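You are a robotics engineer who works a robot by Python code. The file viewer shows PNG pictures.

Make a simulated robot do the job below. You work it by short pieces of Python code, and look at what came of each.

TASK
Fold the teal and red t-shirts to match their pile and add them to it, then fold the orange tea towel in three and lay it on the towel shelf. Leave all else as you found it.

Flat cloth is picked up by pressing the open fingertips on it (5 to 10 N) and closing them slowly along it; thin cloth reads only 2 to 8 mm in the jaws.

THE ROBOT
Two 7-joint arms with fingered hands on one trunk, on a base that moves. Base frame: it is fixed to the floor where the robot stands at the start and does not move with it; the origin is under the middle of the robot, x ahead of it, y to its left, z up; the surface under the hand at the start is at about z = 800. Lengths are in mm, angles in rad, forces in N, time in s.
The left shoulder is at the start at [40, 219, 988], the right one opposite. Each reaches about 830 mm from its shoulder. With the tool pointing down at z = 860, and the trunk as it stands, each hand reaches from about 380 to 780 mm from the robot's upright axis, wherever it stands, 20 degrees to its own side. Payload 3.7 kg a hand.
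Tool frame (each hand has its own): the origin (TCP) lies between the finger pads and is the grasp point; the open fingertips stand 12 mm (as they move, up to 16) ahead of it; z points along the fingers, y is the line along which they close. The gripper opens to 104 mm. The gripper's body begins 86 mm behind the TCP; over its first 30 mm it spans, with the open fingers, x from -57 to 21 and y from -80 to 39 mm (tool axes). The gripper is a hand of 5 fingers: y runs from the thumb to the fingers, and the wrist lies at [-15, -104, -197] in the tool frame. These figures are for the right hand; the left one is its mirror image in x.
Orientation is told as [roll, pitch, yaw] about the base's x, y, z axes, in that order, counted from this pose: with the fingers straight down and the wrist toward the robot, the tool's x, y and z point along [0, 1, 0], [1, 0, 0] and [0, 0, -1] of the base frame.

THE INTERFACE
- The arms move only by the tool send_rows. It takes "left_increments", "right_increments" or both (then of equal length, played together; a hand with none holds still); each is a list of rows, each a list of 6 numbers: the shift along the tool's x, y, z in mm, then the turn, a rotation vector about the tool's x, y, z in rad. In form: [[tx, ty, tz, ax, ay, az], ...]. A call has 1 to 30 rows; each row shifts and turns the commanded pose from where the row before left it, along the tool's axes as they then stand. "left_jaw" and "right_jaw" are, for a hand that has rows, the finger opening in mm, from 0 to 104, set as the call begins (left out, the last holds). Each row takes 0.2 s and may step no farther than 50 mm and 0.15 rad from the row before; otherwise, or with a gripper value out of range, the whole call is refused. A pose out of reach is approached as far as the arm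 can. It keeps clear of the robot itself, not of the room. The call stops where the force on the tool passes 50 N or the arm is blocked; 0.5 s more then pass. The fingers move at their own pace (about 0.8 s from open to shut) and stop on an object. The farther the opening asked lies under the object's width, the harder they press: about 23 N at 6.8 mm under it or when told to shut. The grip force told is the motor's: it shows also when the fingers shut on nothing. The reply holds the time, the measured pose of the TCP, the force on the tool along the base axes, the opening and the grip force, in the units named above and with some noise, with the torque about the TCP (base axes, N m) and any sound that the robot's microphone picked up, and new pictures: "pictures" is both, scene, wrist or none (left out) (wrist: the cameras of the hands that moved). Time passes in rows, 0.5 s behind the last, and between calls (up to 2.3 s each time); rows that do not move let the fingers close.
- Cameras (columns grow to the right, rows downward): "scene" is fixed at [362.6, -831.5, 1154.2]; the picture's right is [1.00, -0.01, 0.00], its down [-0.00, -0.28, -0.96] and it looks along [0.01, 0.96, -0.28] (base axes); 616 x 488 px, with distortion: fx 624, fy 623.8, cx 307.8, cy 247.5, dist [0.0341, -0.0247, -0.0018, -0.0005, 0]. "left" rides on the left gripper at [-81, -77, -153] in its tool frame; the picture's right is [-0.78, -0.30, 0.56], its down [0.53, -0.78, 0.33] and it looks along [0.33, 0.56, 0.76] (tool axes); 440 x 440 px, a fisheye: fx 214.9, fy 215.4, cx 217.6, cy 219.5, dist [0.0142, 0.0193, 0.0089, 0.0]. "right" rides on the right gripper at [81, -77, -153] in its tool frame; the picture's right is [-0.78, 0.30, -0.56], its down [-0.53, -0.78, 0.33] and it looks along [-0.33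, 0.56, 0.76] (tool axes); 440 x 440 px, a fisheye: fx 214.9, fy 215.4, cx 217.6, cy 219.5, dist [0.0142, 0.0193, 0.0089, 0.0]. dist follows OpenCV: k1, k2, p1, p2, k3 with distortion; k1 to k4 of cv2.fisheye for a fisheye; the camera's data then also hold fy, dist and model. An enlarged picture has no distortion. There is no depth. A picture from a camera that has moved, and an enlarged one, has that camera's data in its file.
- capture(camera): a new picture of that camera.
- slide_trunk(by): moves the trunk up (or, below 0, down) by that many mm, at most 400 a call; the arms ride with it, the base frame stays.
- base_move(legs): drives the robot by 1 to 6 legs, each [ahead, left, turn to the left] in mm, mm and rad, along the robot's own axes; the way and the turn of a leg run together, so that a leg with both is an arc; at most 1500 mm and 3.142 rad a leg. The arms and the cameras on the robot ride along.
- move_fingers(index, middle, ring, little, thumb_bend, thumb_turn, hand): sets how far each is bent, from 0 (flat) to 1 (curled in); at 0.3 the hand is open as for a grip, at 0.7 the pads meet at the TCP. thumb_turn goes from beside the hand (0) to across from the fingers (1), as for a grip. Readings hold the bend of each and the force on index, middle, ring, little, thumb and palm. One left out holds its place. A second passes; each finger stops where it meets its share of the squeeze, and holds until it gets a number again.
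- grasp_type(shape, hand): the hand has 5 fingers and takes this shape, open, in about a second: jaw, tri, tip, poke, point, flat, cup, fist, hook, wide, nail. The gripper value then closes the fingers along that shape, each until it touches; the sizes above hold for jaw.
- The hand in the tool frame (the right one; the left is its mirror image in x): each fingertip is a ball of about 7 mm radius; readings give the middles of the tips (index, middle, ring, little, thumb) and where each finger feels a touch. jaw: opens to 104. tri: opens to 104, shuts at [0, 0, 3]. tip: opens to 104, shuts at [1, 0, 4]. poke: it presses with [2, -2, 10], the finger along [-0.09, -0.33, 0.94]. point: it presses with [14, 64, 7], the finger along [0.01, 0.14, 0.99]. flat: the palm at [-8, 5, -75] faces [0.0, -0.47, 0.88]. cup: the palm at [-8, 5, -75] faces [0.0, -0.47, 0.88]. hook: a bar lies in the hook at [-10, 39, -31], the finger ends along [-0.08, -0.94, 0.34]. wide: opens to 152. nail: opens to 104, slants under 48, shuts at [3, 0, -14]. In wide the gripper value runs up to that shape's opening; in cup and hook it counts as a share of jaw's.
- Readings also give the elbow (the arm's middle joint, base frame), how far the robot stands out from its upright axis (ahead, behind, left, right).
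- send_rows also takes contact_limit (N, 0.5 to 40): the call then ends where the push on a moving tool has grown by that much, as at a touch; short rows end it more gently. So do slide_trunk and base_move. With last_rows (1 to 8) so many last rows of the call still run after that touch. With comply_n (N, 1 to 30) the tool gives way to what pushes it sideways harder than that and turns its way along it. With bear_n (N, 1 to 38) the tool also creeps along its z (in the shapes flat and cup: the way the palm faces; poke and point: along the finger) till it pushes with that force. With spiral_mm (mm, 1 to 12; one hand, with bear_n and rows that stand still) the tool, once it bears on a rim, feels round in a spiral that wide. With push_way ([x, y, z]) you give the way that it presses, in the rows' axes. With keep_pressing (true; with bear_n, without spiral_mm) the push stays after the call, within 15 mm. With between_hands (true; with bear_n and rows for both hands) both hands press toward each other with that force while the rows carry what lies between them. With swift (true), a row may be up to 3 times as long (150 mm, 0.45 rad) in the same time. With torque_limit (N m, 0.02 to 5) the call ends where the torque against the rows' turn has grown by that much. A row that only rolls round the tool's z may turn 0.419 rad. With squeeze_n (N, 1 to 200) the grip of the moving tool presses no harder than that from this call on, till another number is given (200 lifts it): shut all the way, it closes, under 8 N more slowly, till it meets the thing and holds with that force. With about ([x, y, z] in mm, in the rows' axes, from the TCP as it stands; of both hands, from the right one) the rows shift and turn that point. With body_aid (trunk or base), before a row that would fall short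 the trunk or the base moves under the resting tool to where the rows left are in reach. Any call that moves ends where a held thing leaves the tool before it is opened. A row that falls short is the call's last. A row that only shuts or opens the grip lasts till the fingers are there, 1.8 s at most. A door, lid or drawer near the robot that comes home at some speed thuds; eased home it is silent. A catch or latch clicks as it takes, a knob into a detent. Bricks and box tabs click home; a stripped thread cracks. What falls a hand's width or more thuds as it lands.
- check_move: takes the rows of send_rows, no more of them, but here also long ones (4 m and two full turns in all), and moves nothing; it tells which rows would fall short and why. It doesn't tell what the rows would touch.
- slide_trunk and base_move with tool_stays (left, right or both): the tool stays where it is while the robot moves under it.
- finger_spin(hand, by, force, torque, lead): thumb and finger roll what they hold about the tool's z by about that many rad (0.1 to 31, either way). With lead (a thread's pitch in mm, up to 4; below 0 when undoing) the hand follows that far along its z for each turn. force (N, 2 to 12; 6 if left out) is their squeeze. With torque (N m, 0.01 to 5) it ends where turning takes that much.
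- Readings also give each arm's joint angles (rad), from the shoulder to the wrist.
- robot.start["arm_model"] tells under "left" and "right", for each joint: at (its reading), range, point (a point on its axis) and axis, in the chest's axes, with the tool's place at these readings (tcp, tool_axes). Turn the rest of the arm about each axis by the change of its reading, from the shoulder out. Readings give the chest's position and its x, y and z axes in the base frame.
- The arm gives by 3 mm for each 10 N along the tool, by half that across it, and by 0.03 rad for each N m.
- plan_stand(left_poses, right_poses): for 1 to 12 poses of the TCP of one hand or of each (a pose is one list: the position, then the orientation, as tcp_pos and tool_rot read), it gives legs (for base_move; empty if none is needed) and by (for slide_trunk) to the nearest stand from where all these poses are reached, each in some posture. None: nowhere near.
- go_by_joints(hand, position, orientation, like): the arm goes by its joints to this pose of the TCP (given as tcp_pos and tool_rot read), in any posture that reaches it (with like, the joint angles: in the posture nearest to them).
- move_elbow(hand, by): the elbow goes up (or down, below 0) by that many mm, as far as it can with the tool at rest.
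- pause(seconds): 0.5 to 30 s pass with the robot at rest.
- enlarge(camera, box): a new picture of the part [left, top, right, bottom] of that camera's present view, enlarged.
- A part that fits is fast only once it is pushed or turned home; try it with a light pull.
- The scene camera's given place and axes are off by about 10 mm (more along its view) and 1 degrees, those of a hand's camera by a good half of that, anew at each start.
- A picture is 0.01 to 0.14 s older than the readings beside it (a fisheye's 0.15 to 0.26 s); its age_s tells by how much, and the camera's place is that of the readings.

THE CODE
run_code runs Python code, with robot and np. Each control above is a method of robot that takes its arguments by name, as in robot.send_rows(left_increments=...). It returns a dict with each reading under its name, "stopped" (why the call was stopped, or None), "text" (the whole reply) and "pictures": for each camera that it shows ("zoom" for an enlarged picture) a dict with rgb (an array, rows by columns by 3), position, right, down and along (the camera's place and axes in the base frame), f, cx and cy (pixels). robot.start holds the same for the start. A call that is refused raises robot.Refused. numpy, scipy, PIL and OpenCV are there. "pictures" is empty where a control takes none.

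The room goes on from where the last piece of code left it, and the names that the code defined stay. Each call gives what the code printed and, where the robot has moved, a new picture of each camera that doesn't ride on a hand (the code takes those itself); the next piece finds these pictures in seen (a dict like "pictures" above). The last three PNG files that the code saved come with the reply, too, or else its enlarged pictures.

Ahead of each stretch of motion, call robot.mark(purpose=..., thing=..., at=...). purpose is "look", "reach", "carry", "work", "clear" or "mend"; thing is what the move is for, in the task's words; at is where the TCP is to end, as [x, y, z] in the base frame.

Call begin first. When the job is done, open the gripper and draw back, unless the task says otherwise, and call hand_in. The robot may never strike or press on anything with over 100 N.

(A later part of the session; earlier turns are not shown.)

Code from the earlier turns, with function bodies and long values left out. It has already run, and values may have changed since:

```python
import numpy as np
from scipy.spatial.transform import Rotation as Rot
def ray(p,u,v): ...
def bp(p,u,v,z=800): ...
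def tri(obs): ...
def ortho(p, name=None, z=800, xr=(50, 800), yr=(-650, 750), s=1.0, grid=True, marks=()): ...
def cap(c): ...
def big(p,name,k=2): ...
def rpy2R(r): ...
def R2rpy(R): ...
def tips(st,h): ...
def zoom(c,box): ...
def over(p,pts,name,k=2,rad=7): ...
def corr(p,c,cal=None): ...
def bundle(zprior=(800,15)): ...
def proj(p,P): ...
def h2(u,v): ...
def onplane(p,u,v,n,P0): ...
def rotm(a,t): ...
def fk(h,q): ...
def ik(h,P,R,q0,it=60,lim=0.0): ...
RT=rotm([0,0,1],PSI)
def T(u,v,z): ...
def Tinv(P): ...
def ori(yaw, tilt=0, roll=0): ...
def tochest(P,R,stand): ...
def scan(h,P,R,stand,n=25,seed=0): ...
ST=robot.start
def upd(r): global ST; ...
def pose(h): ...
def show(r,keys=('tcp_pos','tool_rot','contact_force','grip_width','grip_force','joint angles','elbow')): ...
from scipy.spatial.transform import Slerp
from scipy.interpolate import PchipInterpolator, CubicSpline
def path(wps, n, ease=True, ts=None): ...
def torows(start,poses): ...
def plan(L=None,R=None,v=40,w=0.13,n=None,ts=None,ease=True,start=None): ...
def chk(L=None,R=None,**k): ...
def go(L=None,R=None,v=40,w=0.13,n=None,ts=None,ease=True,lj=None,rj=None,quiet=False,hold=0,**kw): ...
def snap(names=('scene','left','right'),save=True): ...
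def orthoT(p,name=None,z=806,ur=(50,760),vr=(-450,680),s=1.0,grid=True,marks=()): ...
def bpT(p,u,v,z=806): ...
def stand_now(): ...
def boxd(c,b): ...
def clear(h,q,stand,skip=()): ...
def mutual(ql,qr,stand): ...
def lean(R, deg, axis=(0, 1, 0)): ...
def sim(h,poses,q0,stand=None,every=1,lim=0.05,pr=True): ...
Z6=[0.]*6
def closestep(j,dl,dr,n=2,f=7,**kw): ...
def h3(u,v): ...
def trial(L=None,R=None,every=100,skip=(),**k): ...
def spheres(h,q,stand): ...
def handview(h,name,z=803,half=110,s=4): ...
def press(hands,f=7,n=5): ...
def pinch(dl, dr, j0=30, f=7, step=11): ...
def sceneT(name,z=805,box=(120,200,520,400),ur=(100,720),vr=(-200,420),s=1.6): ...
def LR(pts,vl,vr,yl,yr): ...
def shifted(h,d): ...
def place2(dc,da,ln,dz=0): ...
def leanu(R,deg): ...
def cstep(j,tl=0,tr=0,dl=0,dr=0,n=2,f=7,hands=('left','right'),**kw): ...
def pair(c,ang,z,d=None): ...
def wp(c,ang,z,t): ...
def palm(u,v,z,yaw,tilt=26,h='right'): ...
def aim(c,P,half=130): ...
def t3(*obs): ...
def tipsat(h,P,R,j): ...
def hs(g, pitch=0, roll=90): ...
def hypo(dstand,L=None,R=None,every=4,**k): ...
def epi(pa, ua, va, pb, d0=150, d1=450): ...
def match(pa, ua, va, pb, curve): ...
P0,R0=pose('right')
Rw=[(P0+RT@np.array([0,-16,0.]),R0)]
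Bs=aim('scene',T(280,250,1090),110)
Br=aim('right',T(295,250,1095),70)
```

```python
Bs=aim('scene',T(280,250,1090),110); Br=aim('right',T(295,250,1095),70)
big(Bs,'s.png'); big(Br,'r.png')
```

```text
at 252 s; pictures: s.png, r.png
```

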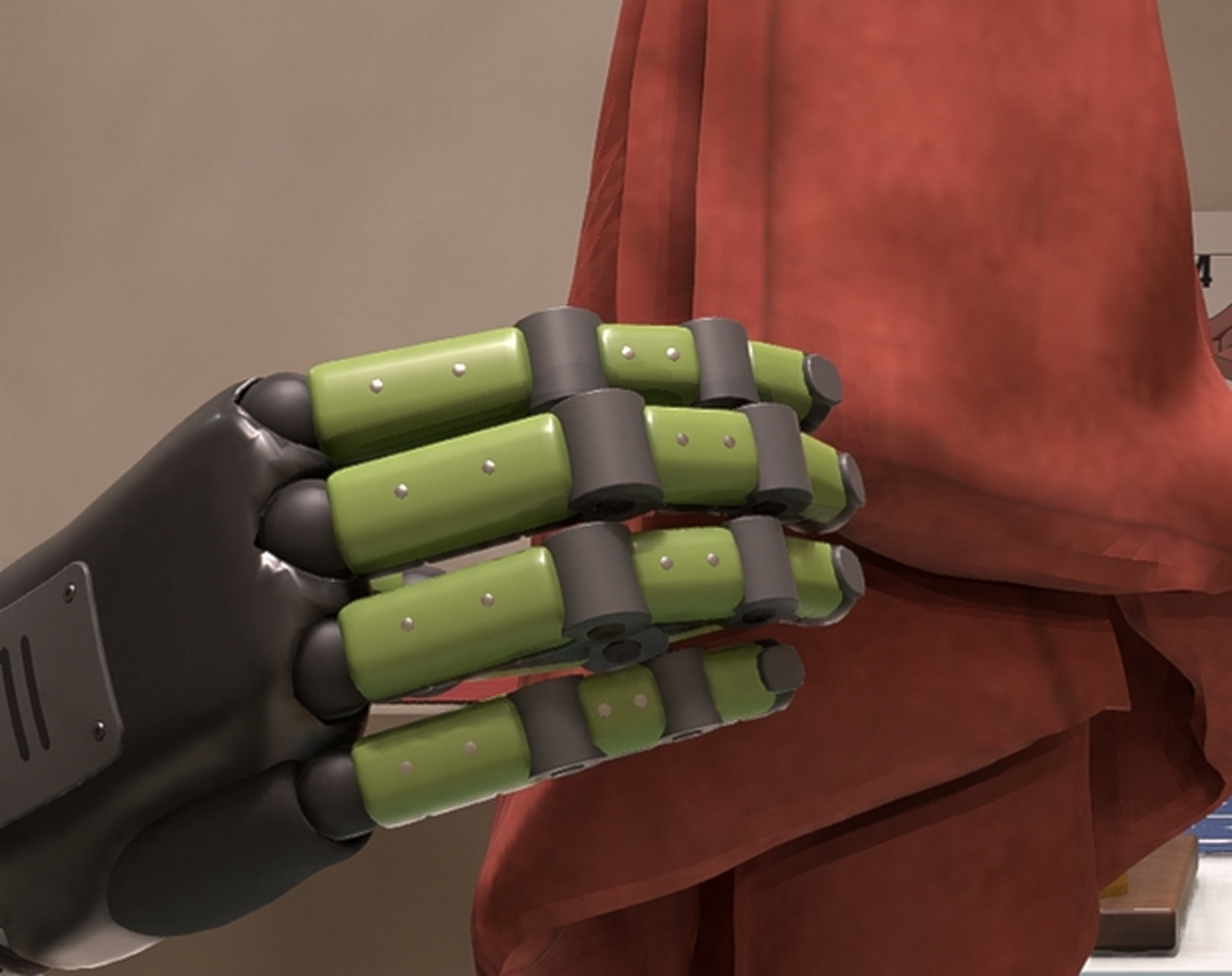

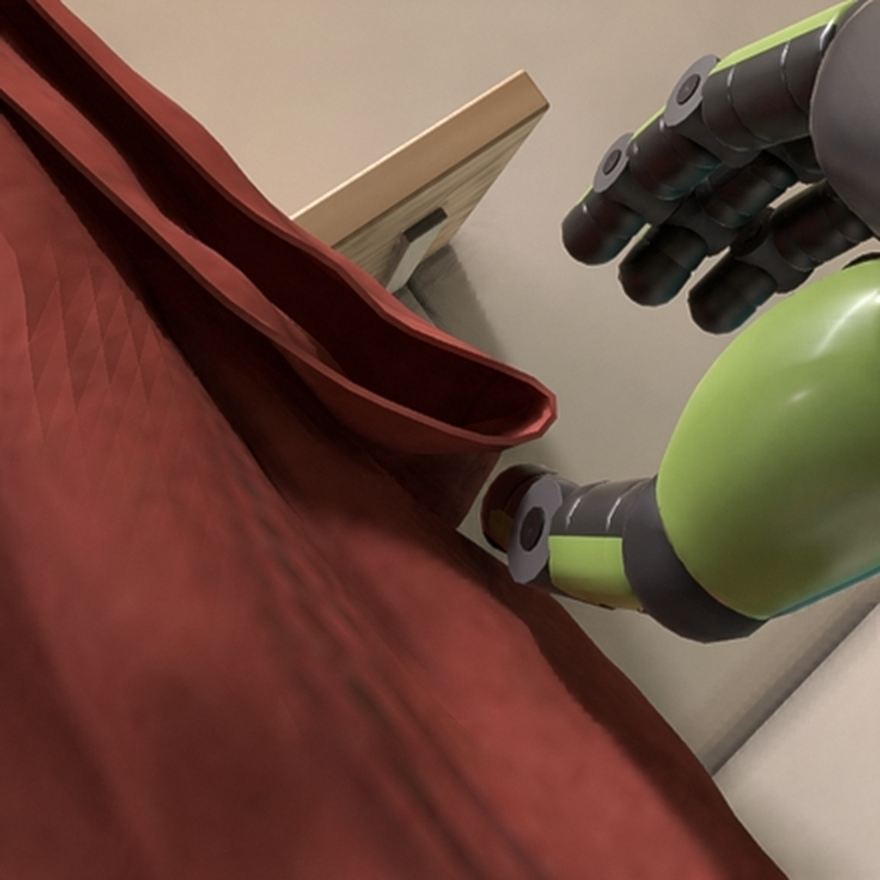

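```python
inner=[(100,200),(200,275),(260,325),(330,372),(400,405),(450,425),(500,438),(540,425)]
outer=[(220,185),(300,242),(400,325),(450,348),(510,368),(545,390)]
for p in [(620,200),(616,300)]: print('inner',match(Bs,*p,Br,inner))
for p in [(700,180),(695,300)]: print('outer',match(Bs,*p,Br,outer))
print('B',t3((Bs,650,512),(Br,553,415)))
def onu(p,x,y,u):
    w=RT.T@ray(p,*h2(x,y)); o=Tinv(p['position']); return np.round(o+w*(u-o[0])/w[0])
for q in [(553,415),(500,438),(450,425),(400,405),(330,372)]: print('in',onu(Br,*q,281))
for q in [(510,368),(450,348),(400,325)]: print('out',onu(Br,*q,292))
print(Tinv(pose('right')[0]),Tinv(pose('left')[0]))
```

```text
inner (np.float64(0.676782893563237), array([ 278.5,  276.7, 1137.3]), array([197., 273.]))
inner (np.float64(0.24142135623730954), array([ 277.9,  271.9, 1120.4]), array([285., 342.]))
outer (np.float64(0.0), array([ 294.5,  261.1, 1140.8]), array([273., 223.]))
outer (np.float64(0.582842712474619), array([ 293.8,  255.6, 1121.1]), array([362., 293.]))
B (array([ 286.4,  241.7, 1084.7]), [[-1.0, 4.0], [-3.0, -3.0]])
in [ 281.  243. 1084.]
in [ 281.  252. 1087.]
in [ 281.  258. 1093.]
in [ 281.  263. 1101.]
in [ 281.  269. 1112.]
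out [ 292.  242. 1094.]
out [ 292.  249. 1104.]
out [ 292.  254. 1112.]
[ 306.11097432  227.10993242 1088.1       ] [ 318.43325926  302.8313382  1415.3       ]
at 252 s; pictures: none, as the robot has not moved
```

```python
P0,R0=pose('right')
Rw=[(P0+RT@np.array([5,16,13.]),R0)]
r=go(None,Rw,n=3,rj=24,quiet=True)
r=upd(robot.send_rows(right_increments=[Z6]*2,right_jaw=0,squeeze_n=22)); show(r)
Bs=aim('scene',T(280,250,1090),110); Br=aim('right',T(305,245,1100),60)
big(Bs,'s.png'); big(Br,'r.png')
```

```text
t 254.0 stopped: None base [-242.5, 166.5, -0.072] chest [-239.1, 167.8, 1114.4]
  left T [318.0, 303.0, 1415.0] tcp_pos=[339.9, 278.4, 1415.4] tool_rot=[-0.005, -1.046, 0.422] contact_force=[0.4, -0.1, -1.0] grip_width=6.0 grip_force=21.9 joint angles=[2.328, 0.372, -1.562, 1.494, 0.541, -1.686, 1.246] elbow=[41.7, 461.9, 1325.0]
  right T [312.0, 243.0, 1101.0] tcp_pos=[328.9, 219.3, 1100.7] tool_rot=[1.671, -0.488, -1.341] contact_force=[-0.7, 0.1, 0.4] grip_width=0.0 grip_force=7.6 joint angles=[1.131, -0.058, -1.412, 1.557, 2.297, 1.721, -0.581] elbow=[70.7, -38.7, 982.8]
   right joints allow a turn about the tool's z of: [1.222, -3.491]
at 255 s; pictures: scene, s.png, r.png
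```

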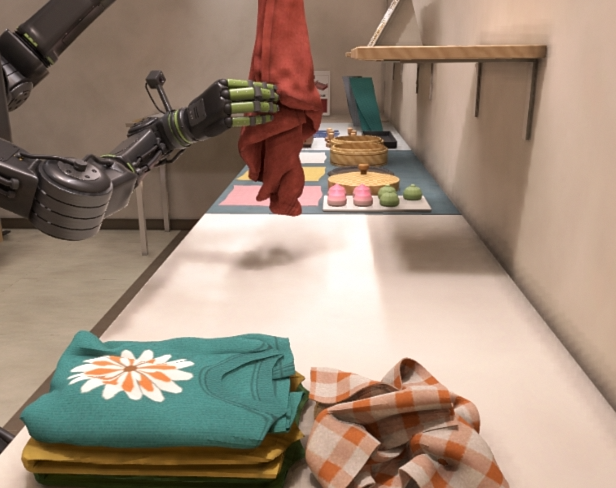

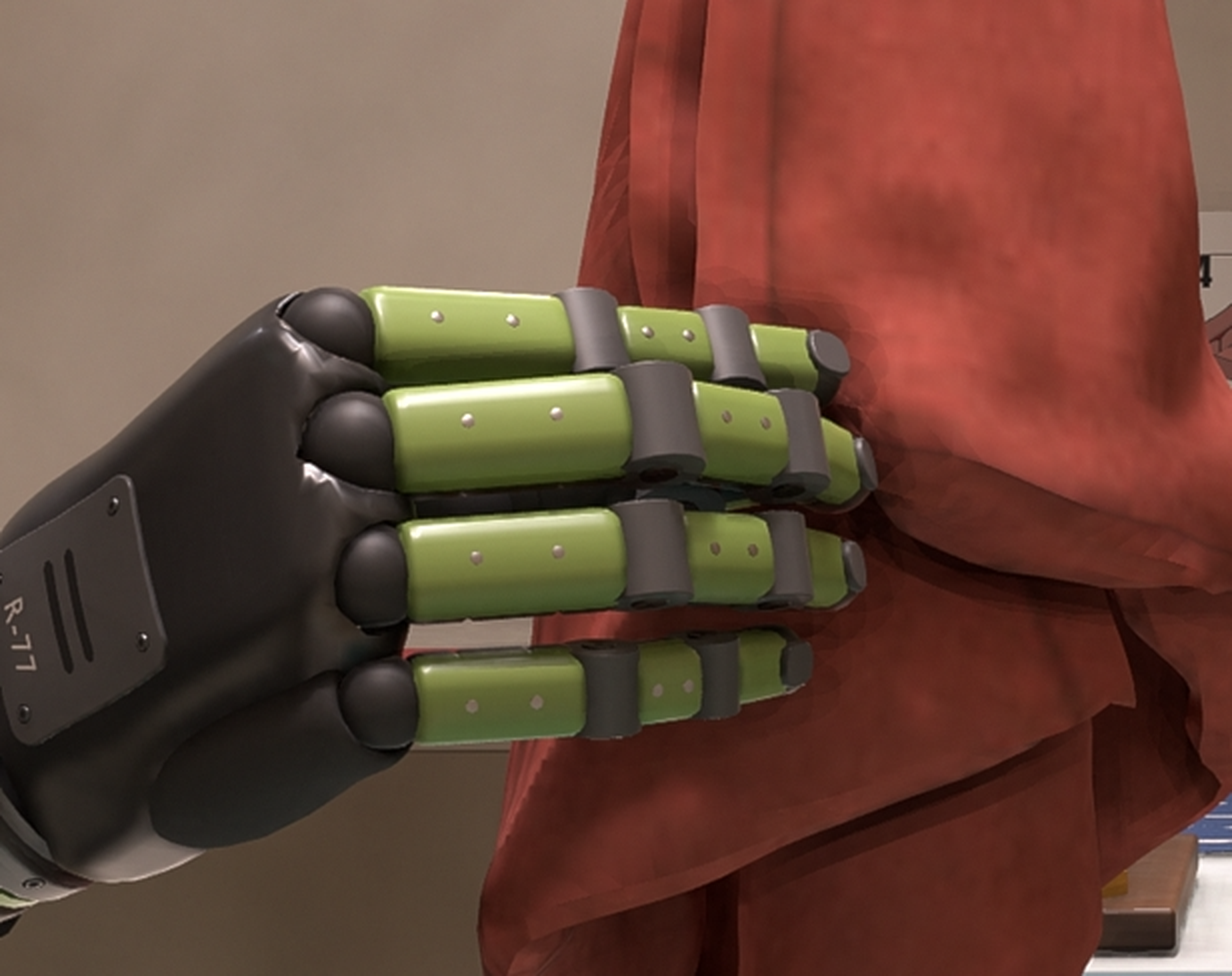

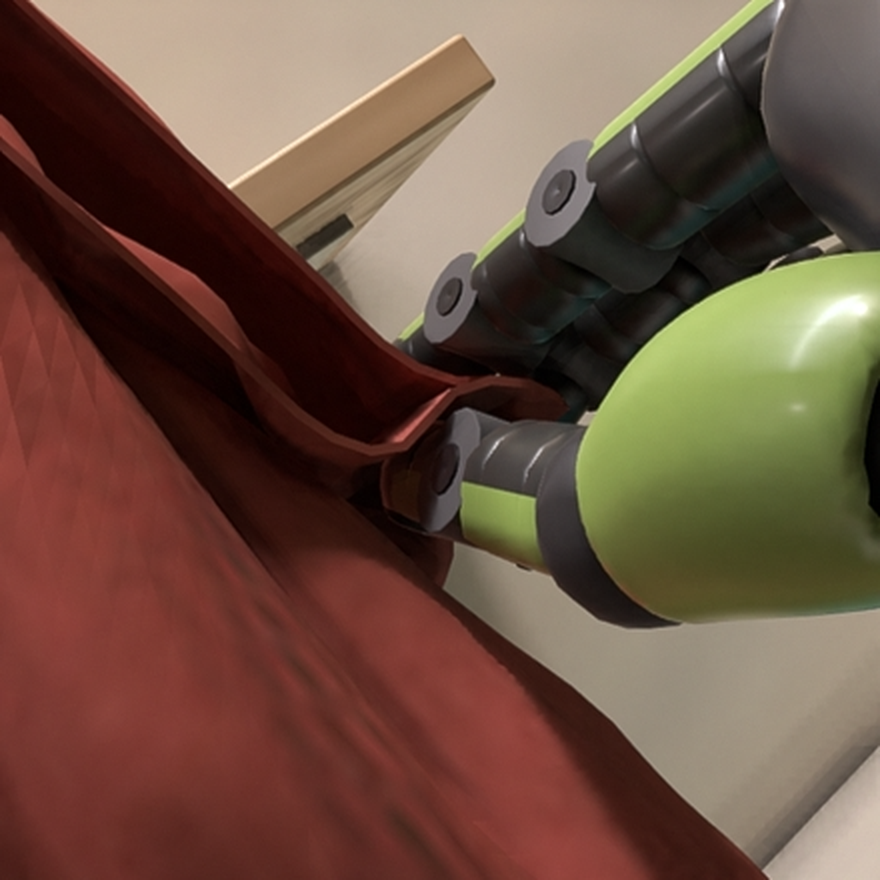

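```python
PL,RL=pose('left'); PR,RR=pose('right'); pl=Tinv(PL)
def sl(Ra,Rb,t): return Slerp([0,1],Rot.from_matrix([Ra,Rb]))(t).as_matrix()
Lw=[];Rw=[]
RLe=ori(0,58); RRe=ori(8,62)
for t,th,D in ((0.2,24,308),(0.4,41,306),(0.6,58,308),(0.8,75,313),(1,90,320)):
    l=pl*(1-t)+np.array([300,321,1385])*t
    rr=l+np.array([-12*np.sin(np.pi*t),-D*np.sin(np.radians(th)),-D*np.cos(np.radians(th))])
    Lw.append((T(*l),sl(RL,RLe,t))); Rw.append((T(*rr),sl(RR,RRe,t)))
ts=[0,1,2,3,4,5]
print(trial(Lw,Rw,ts=ts,v=30,w=0.1))
rows,PP=plan(Lw,Rw,ts=ts,v=30,w=0.1); Q=sim('right',PP['right'],ST['right_joint angles'],every=3)
```

```text
clear {'left': ((280, 'fingers', 'shelf'), 16), 'right': ((73, 'elbow', 'pile'), 9)} mutual ((83, 'cam', 'cam'), 16) end q {'left': [2.23, 0.77, -1.41, 1.81, 0.73, -1.23, 1.14], 'right': [1.4, -0.19, -0.12, 1.86, 2.84, 1.53, -2.98]}
18 rows; right hand would fall short: row 11, 12, 13, 14, 15, 16, 17, 18 (row 11: the arm would meet the robot's body; short by 6.0 mm and 0.017 rad; another posture of the arm reaches the last pose; with body_aid the robot looks for a place from which the rows are in reach)
left fingertips at the last pose, as now bent (base frame): [[330.0, 289.0, 1393.0], [328.0, 306.0, 1391.0], [326.0, 323.0, 1390.0], [318.0, 339.0, 1398.0], [320.0, 296.0, 1384.0]]
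right fingertips at the last pose, as now bent (base frame): [[303.0, -15.0, 1385.0], [304.0, -31.0, 1383.0], [301.0, -49.0, 1384.0], [291.0, -64.0, 1391.0], [298.0, -22.0, 1375.0]]
(False, 73, 83)
right 0 [ 312.  239. 1102.] err 0.1 [ 1.13 -0.04 -1.41  1.58  2.31  1.71 -0.6 ] (117, 'elbow', 'pile')
right 3 [ 308.  189. 1124.] err 0.0 [ 1.2   0.17 -1.4   1.83  2.42  1.68 -0.82] (91, 'elbow', 'pile')
right 6 [ 300.  119. 1165.] err 0.0 [ 1.31  0.44 -1.33  2.09  2.64  1.6  -1.06] (119, 'elbow', 'pile')
right 9 [ 296.   61. 1222.] err 0.1 [ 0.92  0.26 -0.57  2.2   2.81  1.27 -1.99] (58, 'elbow', 'pile')
right 10 [ 296.   46. 1244.] err 9.8 [ 0.79 -0.35 -0.13  2.19  2.81  1.14 -2.8 ] (89, 'elbow', 'table')
right 11 [ 296.   32. 1269.] err 19.6 [ 0.92 -0.35 -0.09  2.17  2.81  1.26 -2.95] (102, 'elbow', 'table')
right 12 [ 296.   20. 1294.] err 22.2 [ 1.03 -0.34 -0.07  2.12  2.81  1.33 -2.95] (121, 'elbow', 'table')
right 13 [ 297.   13. 1319.] err 29.9 [ 1.14 -0.29 -0.08  2.06  2.81  1.41 -2.95] (143, 'elbow', 'table')
right 14 [ 298.    7. 1343.] err 38.3 [ 1.24 -0.24 -0.1   2.    2.81  1.46 -2.95] (169, 'elbow', 'table')
right 15 [ 299.    3. 1366.] err 46.7 [ 1.33 -0.21 -0.12  1.92  2.81  1.5  -2.95] (188, 'elbow', 'pile')
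right 16 [3.00e+02 1.00e+00 1.38e+03] err 52.0 [ 1.38 -0.19 -0.14  1.87  2.81  1.52 -2.95] (196, 'elbow', 'pile')
right 17 [3.000e+02 1.000e+00 1.385e+03] err 53.8 [ 1.4  -0.19 -0.14  1.86  2.81  1.52 -2.95] (200, 'elbow', 'pile')
at 255 s; pictures: scene
```

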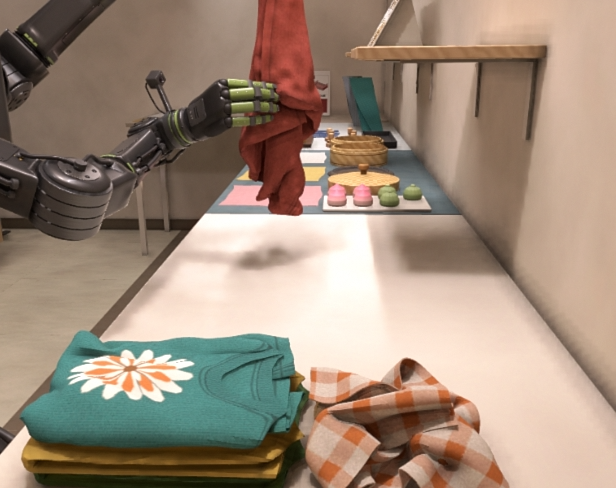

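```python
from scipy.optimize import least_squares
sd=stand_now()
def fromchest(p,Rc,stand):
    # inverse of tochest
    P0,R0=tochest(np.zeros(3),np.eye(3),stand)   # R0 = A^T, P0 = -A^T c
    A=R0.T; return A@(p-P0),A@Rc
q0=np.array(ST['right_joint angles'])
p,Rc,_,_=fk('right',q0); P_,R_=fromchest(p,Rc,sd); print(Tinv(P_),Tinv(PR),Rot.from_matrix(R_@RR.T).magnitude())
for s in scan('right',Rw[-1][0],RRe,sd,n=30)[:8]: print(np.round(s[0],2),np.round(s[1],2),np.round(s[2]))
```

```text
[ 309.04961639  245.37840619 1102.89811497] [ 311.74359398  243.07124802 1100.7       ] 0.0037439994286009868
0.49 [ 1.47  0.18 -0.23  1.85  0.24 -1.52  0.29] [ 352. -271. 1103.]
0.27 [ 1.75  0.64 -0.8   1.85 -2.59  1.29 -2.32] [ 294. -397. 1176.]
0.26 [ 1.73  0.62 -0.77  1.85 -2.6   1.31 -2.35] [ 298. -393. 1171.]
0.23 [ 2.74  0.73 -2.14  1.85 -2.41  0.77 -1.56] [ 145. -417. 1339.]
0.21 [-0.58  2.35  1.24  1.85  0.73 -0.88  1.42] [ 173. -430. 1310.]
0.12 [-1.03  2.34  1.83  1.85  0.67 -1.1   1.12] [ 237. -433. 1241.]
0.11 [-1.04  2.34  1.85  1.85 -2.47  1.1  -2.03] [ 238. -432. 1240.]
0.11 [ 1.45 -0.29  0.17  1.85 -0.1  -1.56 -0.22] [ 343. -130. 1100.]
at 255 s; pictures: none, as the robot has not moved
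```

```python
def arcpos(t):
    th=np.interp(t,[0,0.15,0.45,0.75,1],[10.8,22,50,75,90]); D=np.interp(t,[0,0.15,0.5,0.8,1],[319,306,300,310,319])
    l=pl*(1-t)+np.array([300,321,1385])*t
    return l,l+np.array([-6*(1-t),-D*np.sin(np.radians(th)),-D*np.cos(np.radians(th))])
qe,e=ik('right',*tochest(T(*arcpos(1)[1]),RRe,sd),[2.1,0.7,-1.3,1.85,0.7,-1.15,0.9]); print(np.round(qe,2),e)
tt=[0,0.38,0.55,0.78,1]
W=PchipInterpolator(tt,np.array([q0[4:],[2.05,0.0,-0.55],[1.75,-0.6,-0.25],[1.15,-0.95,0.45],qe[4:]]))
J3=PchipInterpolator([0,0.5,1],[q0[2],-1.3,qe[2]])
N=28; q=q0.copy(); Lw=[];Rw=[];QQ=[]
s=np.arange(1,N+1)/N; a=0.12; vm=1/(1-a)
s=np.where(s<a,vm*s*s/(2*a),np.where(s>1-a,1-vm*(1-s)**2/(2*a),vm*(s-a/2)))
for t in s:
    l,rr=arcpos(t); Pc,_=tochest(T(*rr),np.eye(3),sd)
    f=lambda x: fk('right',np.r_[x[0],x[1],J3(t),x[2],W(t)])[0]-Pc
    x=least_squares(f,q[[0,1,3]]).x; q=np.r_[x[0],x[1],J3(t),x[2],W(t)]; QQ.append(q)
    P_,R_=fromchest(*fk('right',q)[:2],sd); Rw.append((T(*rr),R_)); Lw.append((T(*l),sl(RL,RLe,min(1,t))))
for i in range(0,N,3): print(i,np.round(Tinv(Rw[i][0])),np.round(QQ[i],2),'z',np.round(RT.T@Rw[i][1][:,2],2),'y',np.round(RT.T@Rw[i][1][:,1],2),clear('right',QQ[i],sd))
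print(trial(Lw,Rw,ts=np.arange(N+1),n=N,ease=False))
rows,PP=plan(Lw,Rw,ts=np.arange(N+1),n=N,ease=False); print(max(np.linalg.norm(r[3:]) for r in rows['right']),max(np.linalg.norm(r[:3]) for r in rows['right']))
```

```text
[ 2.05  0.78 -1.23  1.85  0.66 -1.13  1.07] 0.00010858808911037481
0 [ 312.  241. 1103.] [ 1.13 -0.03 -1.41  1.58  2.3   1.69 -0.58] z [0.93 0.36 0.09] y [ 0.28 -0.83  0.48] (114, 'elbow', 'pile')
3 [ 311.  209. 1117.] [ 1.13  0.32 -1.39  1.83  2.28  1.25 -0.58] z [0.77 0.64 0.08] y [ 0.43 -0.6   0.68] (72, 'elbow', 'pile')
6 [ 310.  163. 1140.] [ 1.24  0.66 -1.36  1.9   2.2   0.68 -0.57] z [ 0.61  0.78 -0.09] y [ 0.37 -0.18  0.91] (118, 'fingers', 'shelf')
9 [ 308.  116. 1172.] [ 1.45  0.86 -1.33  1.87  2.09  0.17 -0.56] z [ 0.58  0.74 -0.34] y [0.22 0.25 0.94] (135, 'fingers', 'shelf')
12 [ 307.   78. 1211.] [ 1.69  0.91 -1.31  1.77  1.93 -0.32 -0.45] z [ 0.59  0.58 -0.56] y [0.17 0.59 0.79] (164, 'fingers', 'shelf')
15 [ 305.   49. 1251.] [ 1.88  0.88 -1.29  1.71  1.68 -0.66 -0.17] z [ 0.62  0.36 -0.7 ] y [0.3  0.71 0.64] (195, 'fingers', 'shelf')
18 [ 304.   25. 1295.] [ 1.99  0.85 -1.27  1.73  1.35 -0.86  0.2 ] z [ 0.69  0.19 -0.7 ] y [0.46 0.62 0.63] (234, 'fingers', 'shelf')
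21 [ 302.   12. 1334.] [ 2.05  0.82 -1.25  1.79  1.04 -1.    0.58] z [ 0.76  0.11 -0.63] y [0.54 0.42 0.73] (271, 'fingers', 'shelf')
24 [ 301.    4. 1369.] [ 2.06  0.8  -1.23  1.84  0.77 -1.1   0.92] z [ 0.84  0.11 -0.53] y [0.51 0.18 0.84] (304, 'fingers', 'shelf')
27 [ 300.    2. 1385.] [ 2.05  0.78 -1.23  1.85  0.66 -1.13  1.07] z [ 0.87  0.12 -0.47] y [0.46 0.07 0.88] (318, 'fingers', 'shelf')
clear {'left': ((280, 'fingers', 'shelf'), 26), 'right': ((84, 'elbow', 'pile'), 2)} mutual ((132, 'cam', 'cam'), 25) end q {'left': [2.23, 0.77, -1.41, 1.81, 0.73, -1.23, 1.14], 'right': [2.07, 0.79, -1.25, 1.85, 0.66, -1.12, 1.08]}
28 rows; every row is in reach
left fingertips at the last pose, as now bent (base frame): [[330.0, 289.0, 1393.0], [328.0, 306.0, 1391.0], [326.0, 323.0, 1390.0], [318.0, 339.0, 1398.0], [320.0, 296.0, 1384.0]]
right fingertips at the last pose, as now bent (base frame): [[303.0, -14.0, 1385.0], [304.0, -31.0, 1384.0], [301.0, -48.0, 1384.0], [291.0, -64.0, 1392.0], [298.0, -21.0, 1375.0]]
(True, 84, 132)
0.1665187967575603 18.97399627756198
at 255 s; pictures: scene
```

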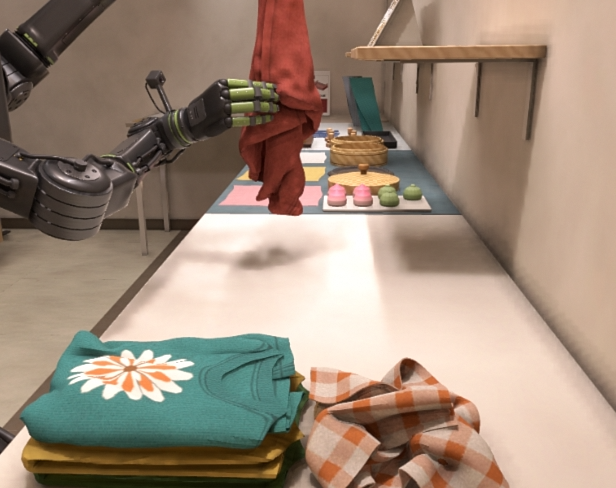

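```python
allR=[pose('right')]+Rw
dd=[max(Rot.from_matrix(b[1]@a[1].T).magnitude()/0.13,np.linalg.norm(b[0]-a[0])/26) for a,b in zip(allR[:-1],allR[1:])]
ts=np.r_[0,np.cumsum(dd)]; print(ts[-1])
rows,PP=plan(Lw,Rw,ts=ts,n=29); print(max(np.linalg.norm(r[3:]) for r in rows['right']),max(np.linalg.norm(a[0]-b[0]) for a,b in zip(PP['left'],PP['right'])))
ok=trial(Lw,Rw,ts=ts,n=29); print(ok)
if ok[0] and ok[1]>25:
    robot.mark(purpose='work',thing='red t-shirt',at=Rw[-1][0].tolist())
    r=go(Lw,Rw,ts=ts,n=29)
    S=snap()
```

```text
22.84495929493151
0.11206961163551311 319.0
clear {'left': ((280, 'fingers', 'shelf'), 27), 'right': ((83, 'elbow', 'pile'), 3)} mutual ((160, 'cam', 'knuckle'), 18) end q {'left': [2.23, 0.77, -1.41, 1.81, 0.73, -1.23, 1.14], 'right': [2.89, 0.66, -2.55, 1.62, -0.55, -0.04, 2.98]}
29 rows; every row is in reach
left fingertips at the last pose, as now bent (base frame): [[330.0, 289.0, 1393.0], [328.0, 306.0, 1391.0], [326.0, 324.0, 1390.0], [318.0, 339.0, 1398.0], [320.0, 296.0, 1384.0]]
right fingertips at the last pose, as now bent (base frame): [[303.0, -13.0, 1385.0], [304.0, -30.0, 1383.0], [301.0, -48.0, 1383.0], [291.0, -63.0, 1391.0], [298.0, -21.0, 1375.0]]
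(True, 83, 160)
t 262.0 stopped: None base [-242.5, 166.5, -0.072] chest [-240.3, 166.1, 1114.4]
  left T [297.0, 319.0, 1385.0] tcp_pos=[319.7, 296.1, 1384.8] tool_rot=[-0.001, -1.012, -0.077] contact_force=[0.6, -0.9, -0.5] grip_width=5.8 grip_force=22.6 joint angles=[2.238, 0.773, -1.412, 1.819, 0.735, -1.232, 1.134] elbow=[16.3, 577.4, 1265.4]
  right T [299.0, 2.0, 1385.0] tcp_pos=[298.2, -20.1, 1384.7] tool_rot=[0.003, -1.083, 0.062] contact_force=[-0.3, 0.6, 0.2] grip_width=0.0 grip_force=21.9 joint angles=[2.218, 0.806, -1.438, 1.855, 0.689, -1.059, 1.19] elbow=[-51.6, -281.4, 1255.9]
   left joints allow a turn about the tool's z of: [2.793, -2.443] | right joints allow a turn about the tool's z of: [2.269, -3.316]
at 263 s; pictures: scene, scene.png, left.png, right.png
```

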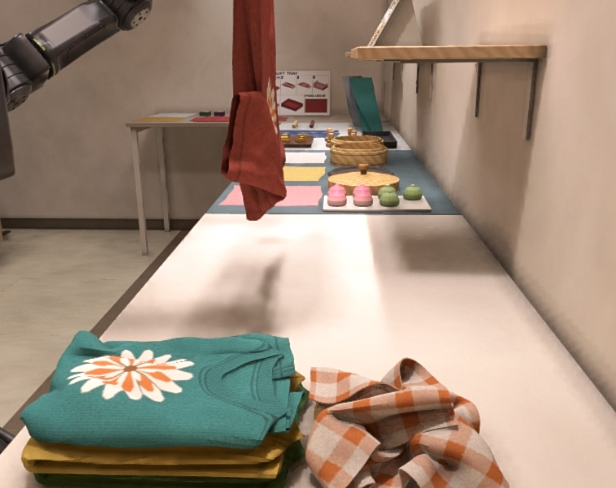

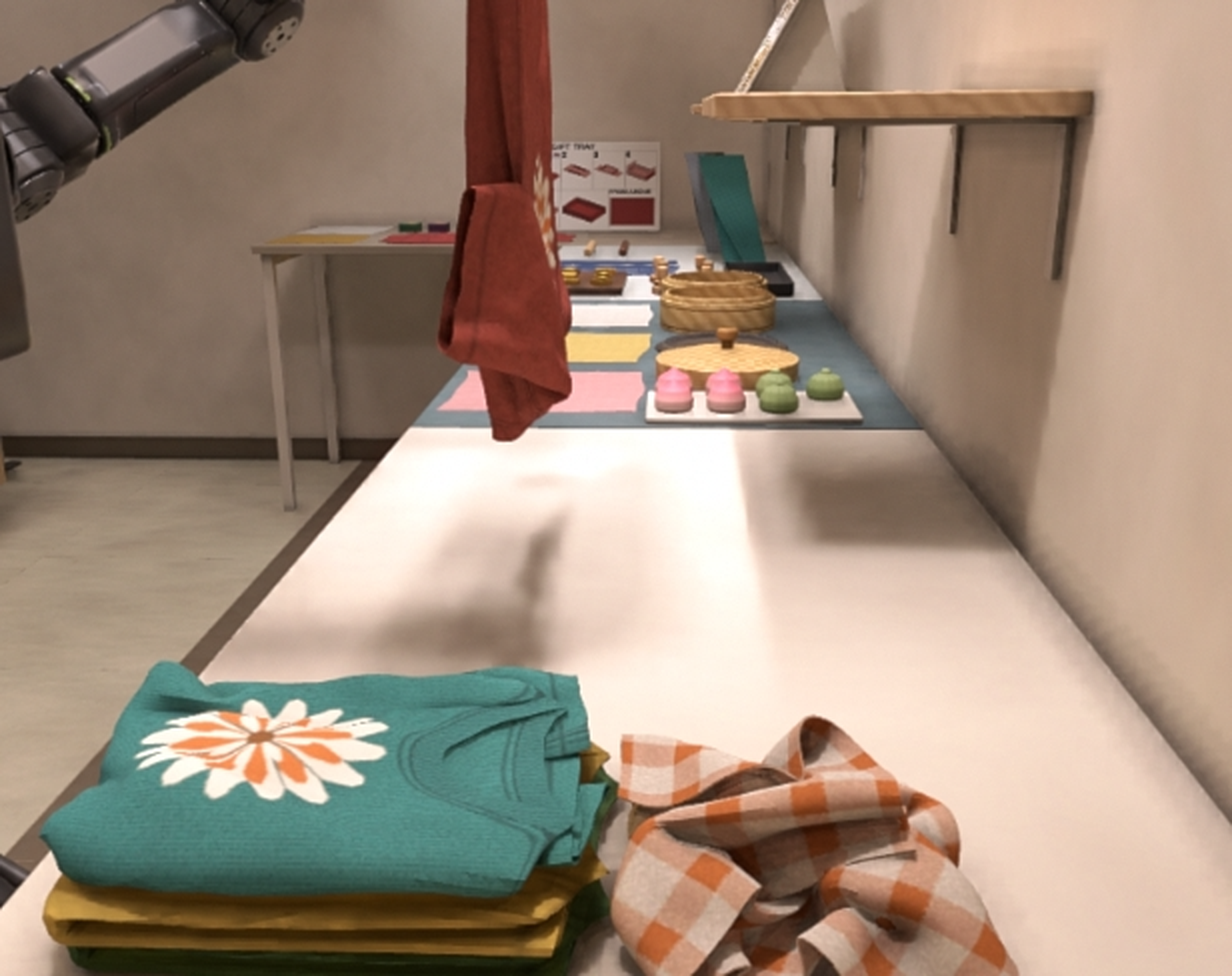

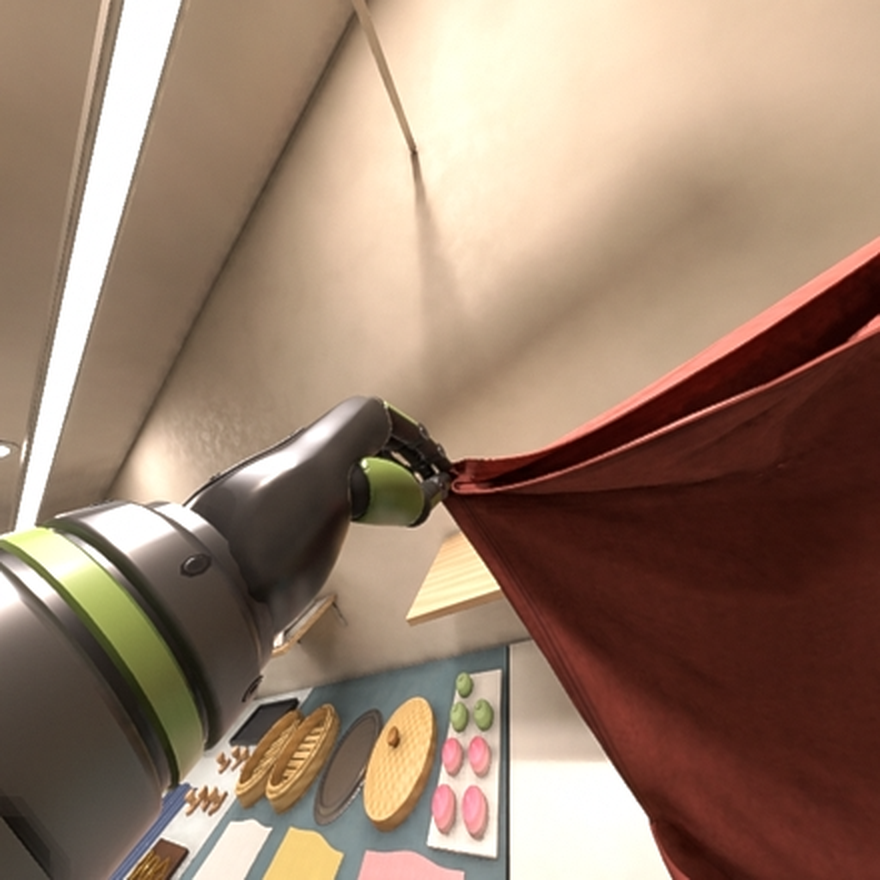

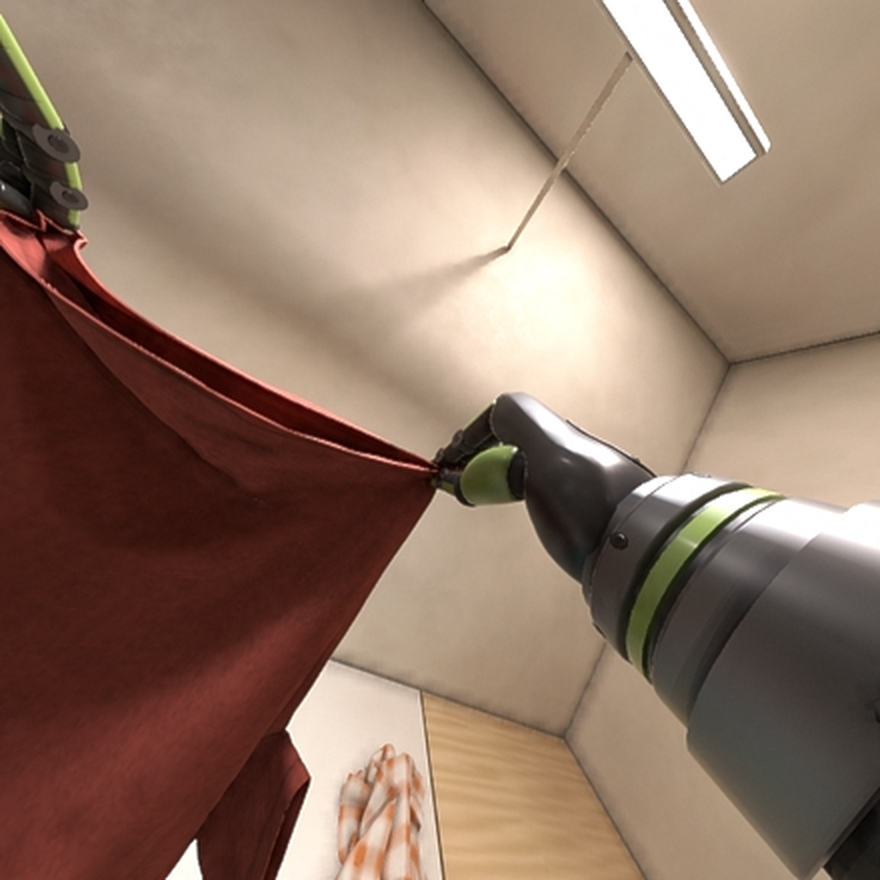

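```python
VC=160; HW=160
def two(u,z,tilt,yaw=8,hw=HW,vc=None):
    vc=VC if vc is None else vc
    return (T(u,vc+hw,z),ori(-yaw,tilt)),(T(u,vc-hw,z),ori(yaw,tilt))
def LR(lst): return [a for a,b in lst],[b for a,b in lst]
L1,R1=LR([two(200,1365,45,14),two(122,1322,35,22)])
print(trial(L1,R1,v=22))
L2,R2=LR([two(200,1365,45,14),two(122,1322,35,22),two(190,1258,35,20),two(322,1138,35,14),two(470,1003,38,8)])
print(trial(L2,R2,v=30,ts=[0,1,2,3,5,7]))
```

```text
clear {'left': ((284, 'fingers', 'shelf'), 0), 'right': ((320, 'fingers', 'shelf'), 0)} mutual ((133, 'cam', 'cam'), 0) end q {'left': [2.37, 1.06, -1.21, 2.06, 1.59, -1.35, 0.81], 'right': [2.43, 1.01, -1.28, 2.07, 1.57, -1.33, 0.89]}
12 rows; every row is in reach
left fingertips at the last pose, as now bent (base frame): [[154.0, 299.0, 1325.0], [158.0, 316.0, 1325.0], [163.0, 333.0, 1325.0], [165.0, 348.0, 1336.0], [145.0, 310.0, 1321.0]]
right fingertips at the last pose, as now bent (base frame): [[124.0, 0.0, 1320.0], [130.0, -17.0, 1319.0], [131.0, -35.0, 1321.0], [130.0, -51.0, 1332.0], [119.0, -10.0, 1316.0]]
(True, 284, 133)
clear {'left': ((16, 'knuckle', 'shelf'), 26), 'right': ((135, 'knuckle', 'shelf'), 26)} mutual ((134, 'cam', 'cam'), 0) end q {'left': [1.52, 0.68, -1.56, 1.44, 0.36, -0.66, 1.27], 'right': [1.57, 0.63, -1.64, 1.44, 0.34, -0.69, 1.36]}
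29 rows; every row is in reach
left fingertips at the last pose, as now bent (base frame): [[504.0, 277.0, 1008.0], [504.0, 294.0, 1007.0], [504.0, 312.0, 1007.0], [502.0, 327.0, 1018.0], [493.0, 285.0, 1003.0]]
right fingertips at the last pose, as now bent (base frame): [[473.0, -27.0, 1001.0], [475.0, -44.0, 1000.0], [471.0, -62.0, 1001.0], [465.0, -77.0, 1012.0], [466.0, -35.0, 996.0]]
(True, 16, 134)
at 265 s; pictures: scene
```

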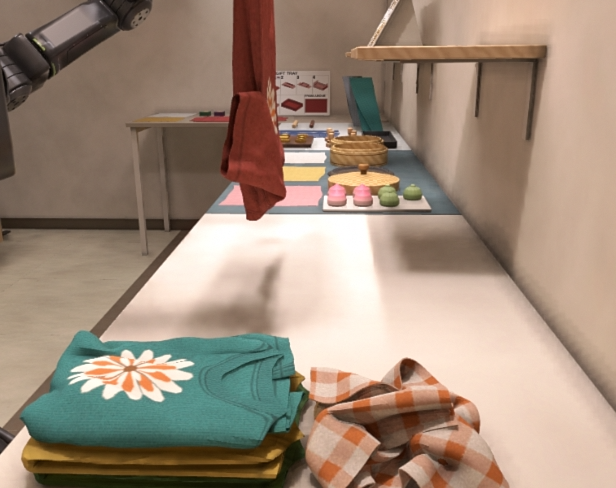

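```python
robot.mark(purpose='carry',thing='red t-shirt',at=T(452,0,985).tolist())
r=go(L1,R1,v=22,quiet=True)
L2,R2=LR([two(190,1258,35,20),two(315,1130,38,14),two(452,985,40,8)])
ok=trial(L2,R2,v=32,ts=[0,1,3,5]); print(ok)
if ok[0] and ok[1]>30:
    r=go(L2,R2,v=32,ts=[0,1,3,5])
    S=snap()
```

```text
clear {'left': ((43, 'knuckle', 'shelf'), 16), 'right': ((145, 'fingers', 'shelf'), 14)} mutual ((153, 'cam', 'cam'), 18) end q {'left': [1.45, 0.73, -1.53, 1.54, 0.21, -0.69, 1.37], 'right': [1.51, 0.68, -1.63, 1.54, 0.19, -0.73, 1.46]}
19 rows; every row is in reach
left fingertips at the last pose, as now bent (base frame): [[484.0, 277.0, 989.0], [484.0, 294.0, 987.0], [485.0, 312.0, 988.0], [482.0, 328.0, 998.0], [474.0, 285.0, 984.0]]
right fingertips at the last pose, as now bent (base frame): [[454.0, -25.0, 983.0], [456.0, -43.0, 982.0], [452.0, -60.0, 983.0], [446.0, -75.0, 994.0], [447.0, -33.0, 978.0]]
(True, 43, 153)
t 273.2 stopped: None base [-242.5, 166.5, -0.072] chest [-238.6, 166.8, 1117.4]
  left T [451.0, 320.0, 985.0] tcp_pos=[473.4, 286.0, 984.6] tool_rot=[0.0, -0.691, -0.224] contact_force=[-0.1, -0.1, -0.7] grip_width=5.9 grip_force=21.4 joint angles=[1.435, 0.737, -1.518, 1.557, 0.216, -0.688, 1.347] elbow=[71.8, 561.4, 1086.2]
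  right T [452.0, 1.0, 984.0] tcp_pos=[450.4, -32.3, 984.4] tool_rot=[0.001, -0.696, 0.071] contact_force=[0.8, -0.1, 0.3] grip_width=0.0 grip_force=21.7 joint angles=[1.511, 0.684, -1.635, 1.56, 0.182, -0.737, 1.471] elbow=[25.2, -259.5, 1098.7]
   left joints allow a turn about the tool's z of: [2.094, -2.618] | right joints allow a turn about the tool's z of: [2.618, -2.269]
at 274 s; pictures: scene, scene.png, left.png, right.png
```

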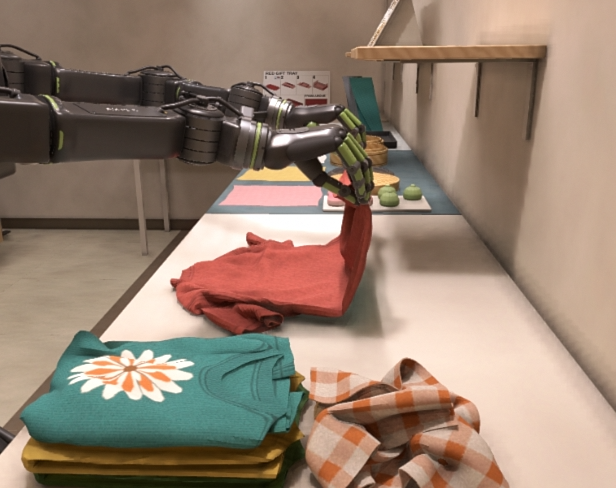

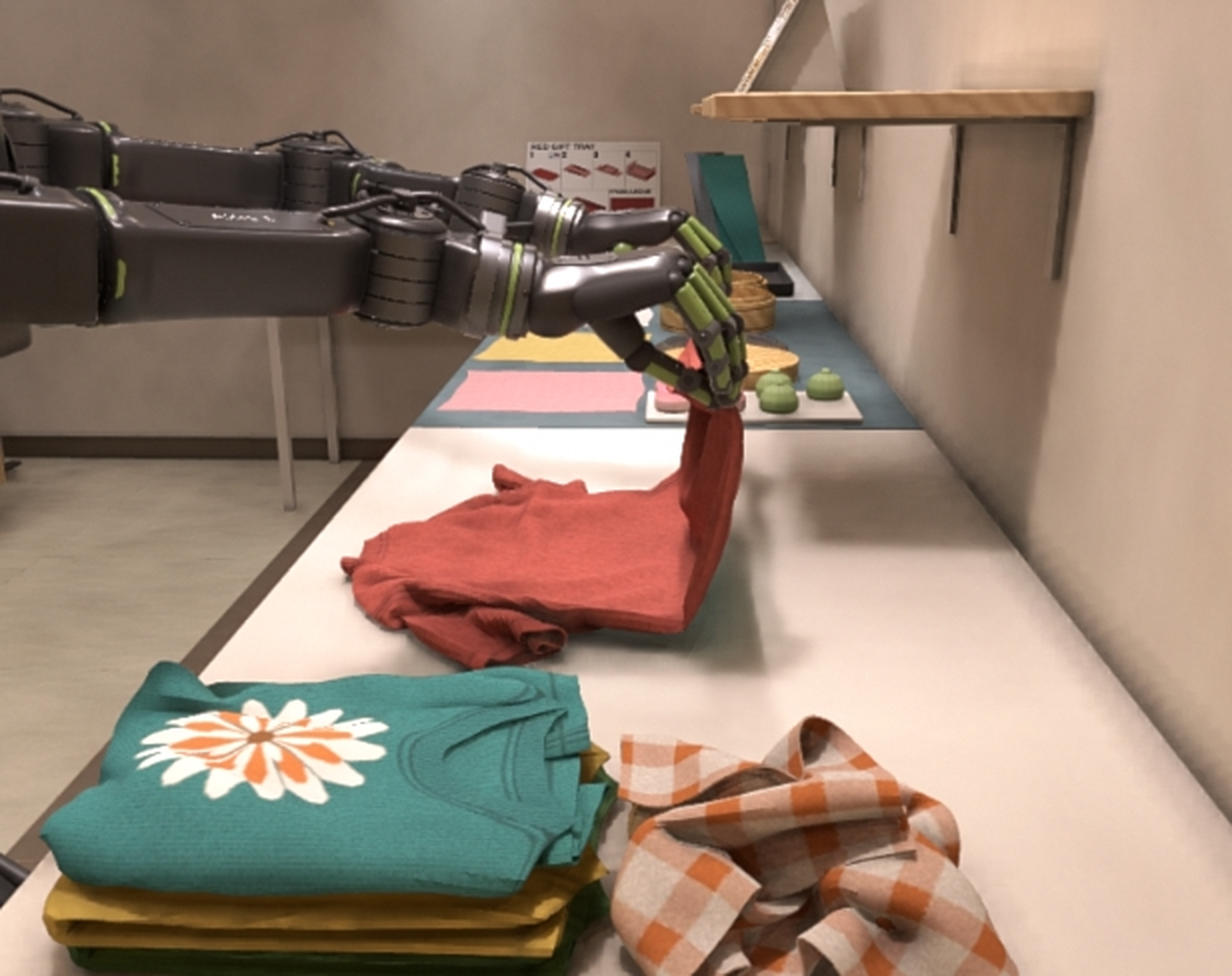

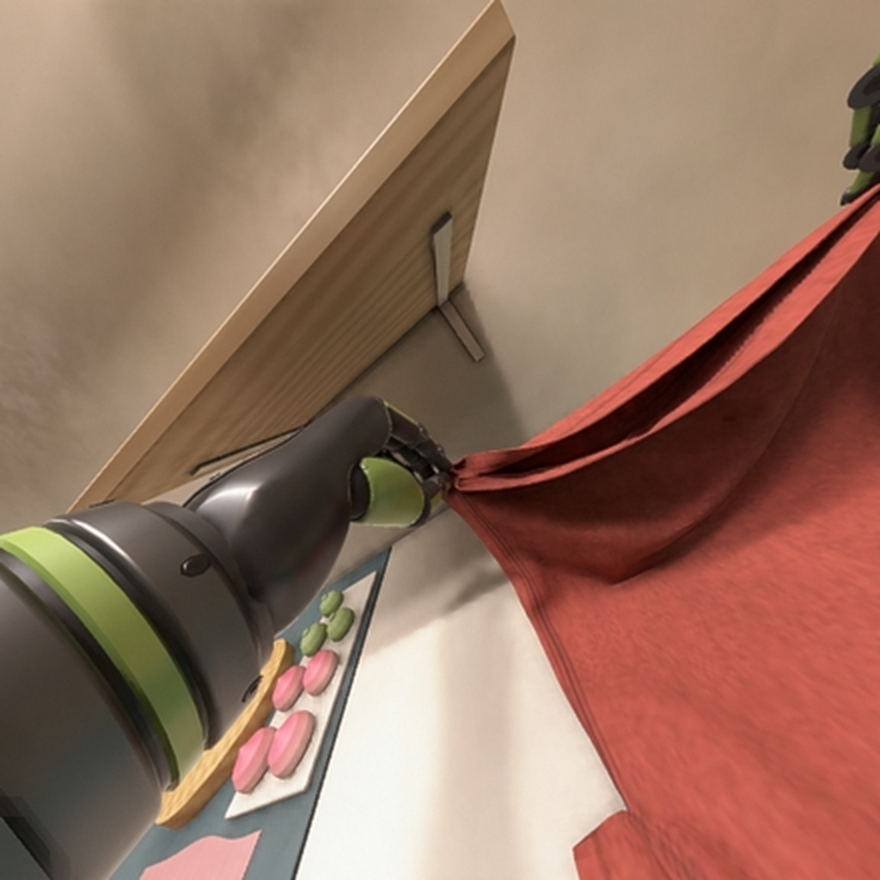

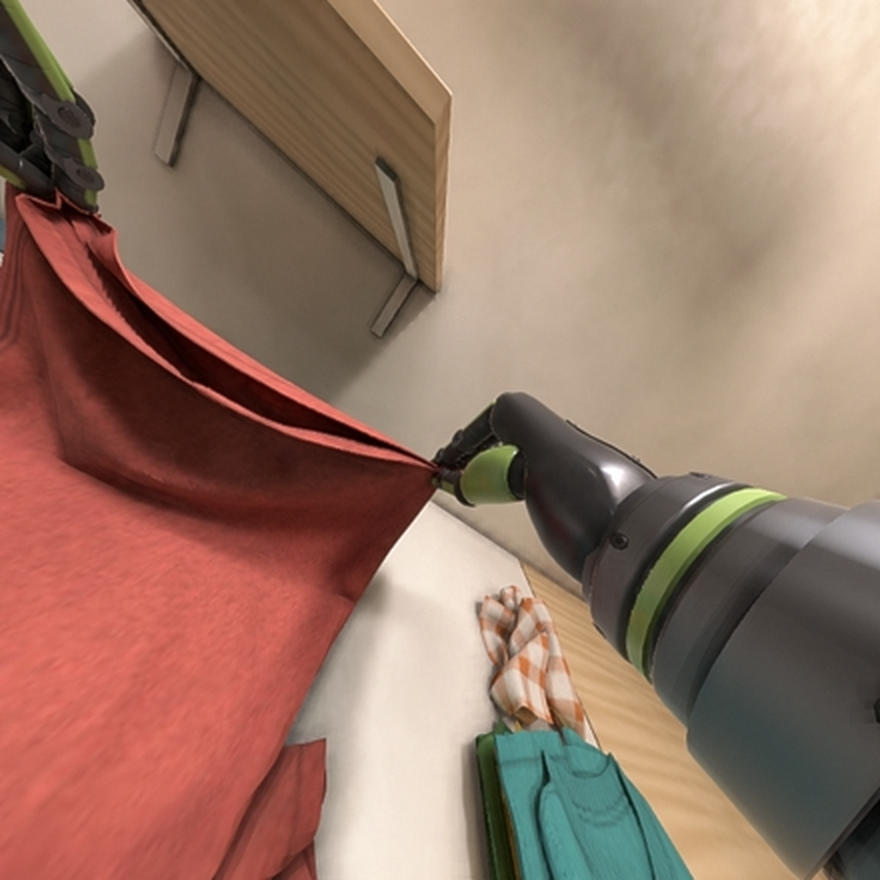

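```python
r=upd(robot.base_move(legs=[[195,0,0]],tool_stays='both')); show(r)
print(stand_now())
L3,R3=LR([two(545,903,28,5,160),two(612,835,12,3,161),two(622,822,8,3,161)])
print(trial(L3,R3,v=25,ts=[0,3,5.2,6]))
sceneT()
```

```text
t 278.5 stopped: None base [-48.1, 154.2, -0.076] chest [-45.3, 151.8, 1115.5]
  left T [451.0, 320.0, 984.0] tcp_pos=[473.3, 285.6, 984.3] tool_rot=[-0.001, -0.693, -0.223] contact_force=[-0.5, -0.3, 0.0] grip_width=5.9 grip_force=22.5 joint angles=[1.347, 1.084, -1.511, 2.358, 0.075, -1.127, 1.485] elbow=[187.3, 628.0, 1078.9]
  right T [449.0, 1.0, 983.0] tcp_pos=[447.8, -31.8, 983.1] tool_rot=[0.003, -0.696, 0.071] contact_force=[-0.4, 0.1, 0.4] grip_width=0.0 grip_force=22.0 joint angles=[1.438, 0.997, -1.618, 2.36, 0.058, -1.222, 1.553] elbow=[144.9, -340.2, 1091.4]
(np.float64(-56.425102196668306), np.float64(148.02546349225037), np.float64(-0.10447924299425601), np.float64(1115.5))
clear {'left': ((37, 'fingers', 'wall'), 14), 'right': ((37, 'fingers', 'wall'), 14)} mutual ((120, 'cam', 'cam'), 14) end q {'left': [1.4, 0.54, -1.66, 1.22, 0.85, -0.79, 0.98], 'right': [1.45, 0.48, -1.74, 1.21, 0.86, -0.79, 1.05]}
15 rows; every row is in reach
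left fingertips at the last pose, as now bent (base frame): [[656.0, 266.0, 820.0], [654.0, 283.0, 821.0], [653.0, 301.0, 823.0], [656.0, 315.0, 835.0], [644.0, 273.0, 822.0]]
right fingertips at the last pose, as now bent (base frame): [[625.0, -41.0, 819.0], [624.0, -59.0, 818.0], [620.0, -76.0, 821.0], [620.0, -91.0, 835.0], [615.0, -49.0, 819.0]]
(True, 37, 120)
Traceback (most recent call last):
  File "code110", line 5, in <module>
    sceneT()
    ~~~~~~^^
TypeError: sceneT() missing 1 required positional argument: 'name'
at 279 s; pictures: scene
```

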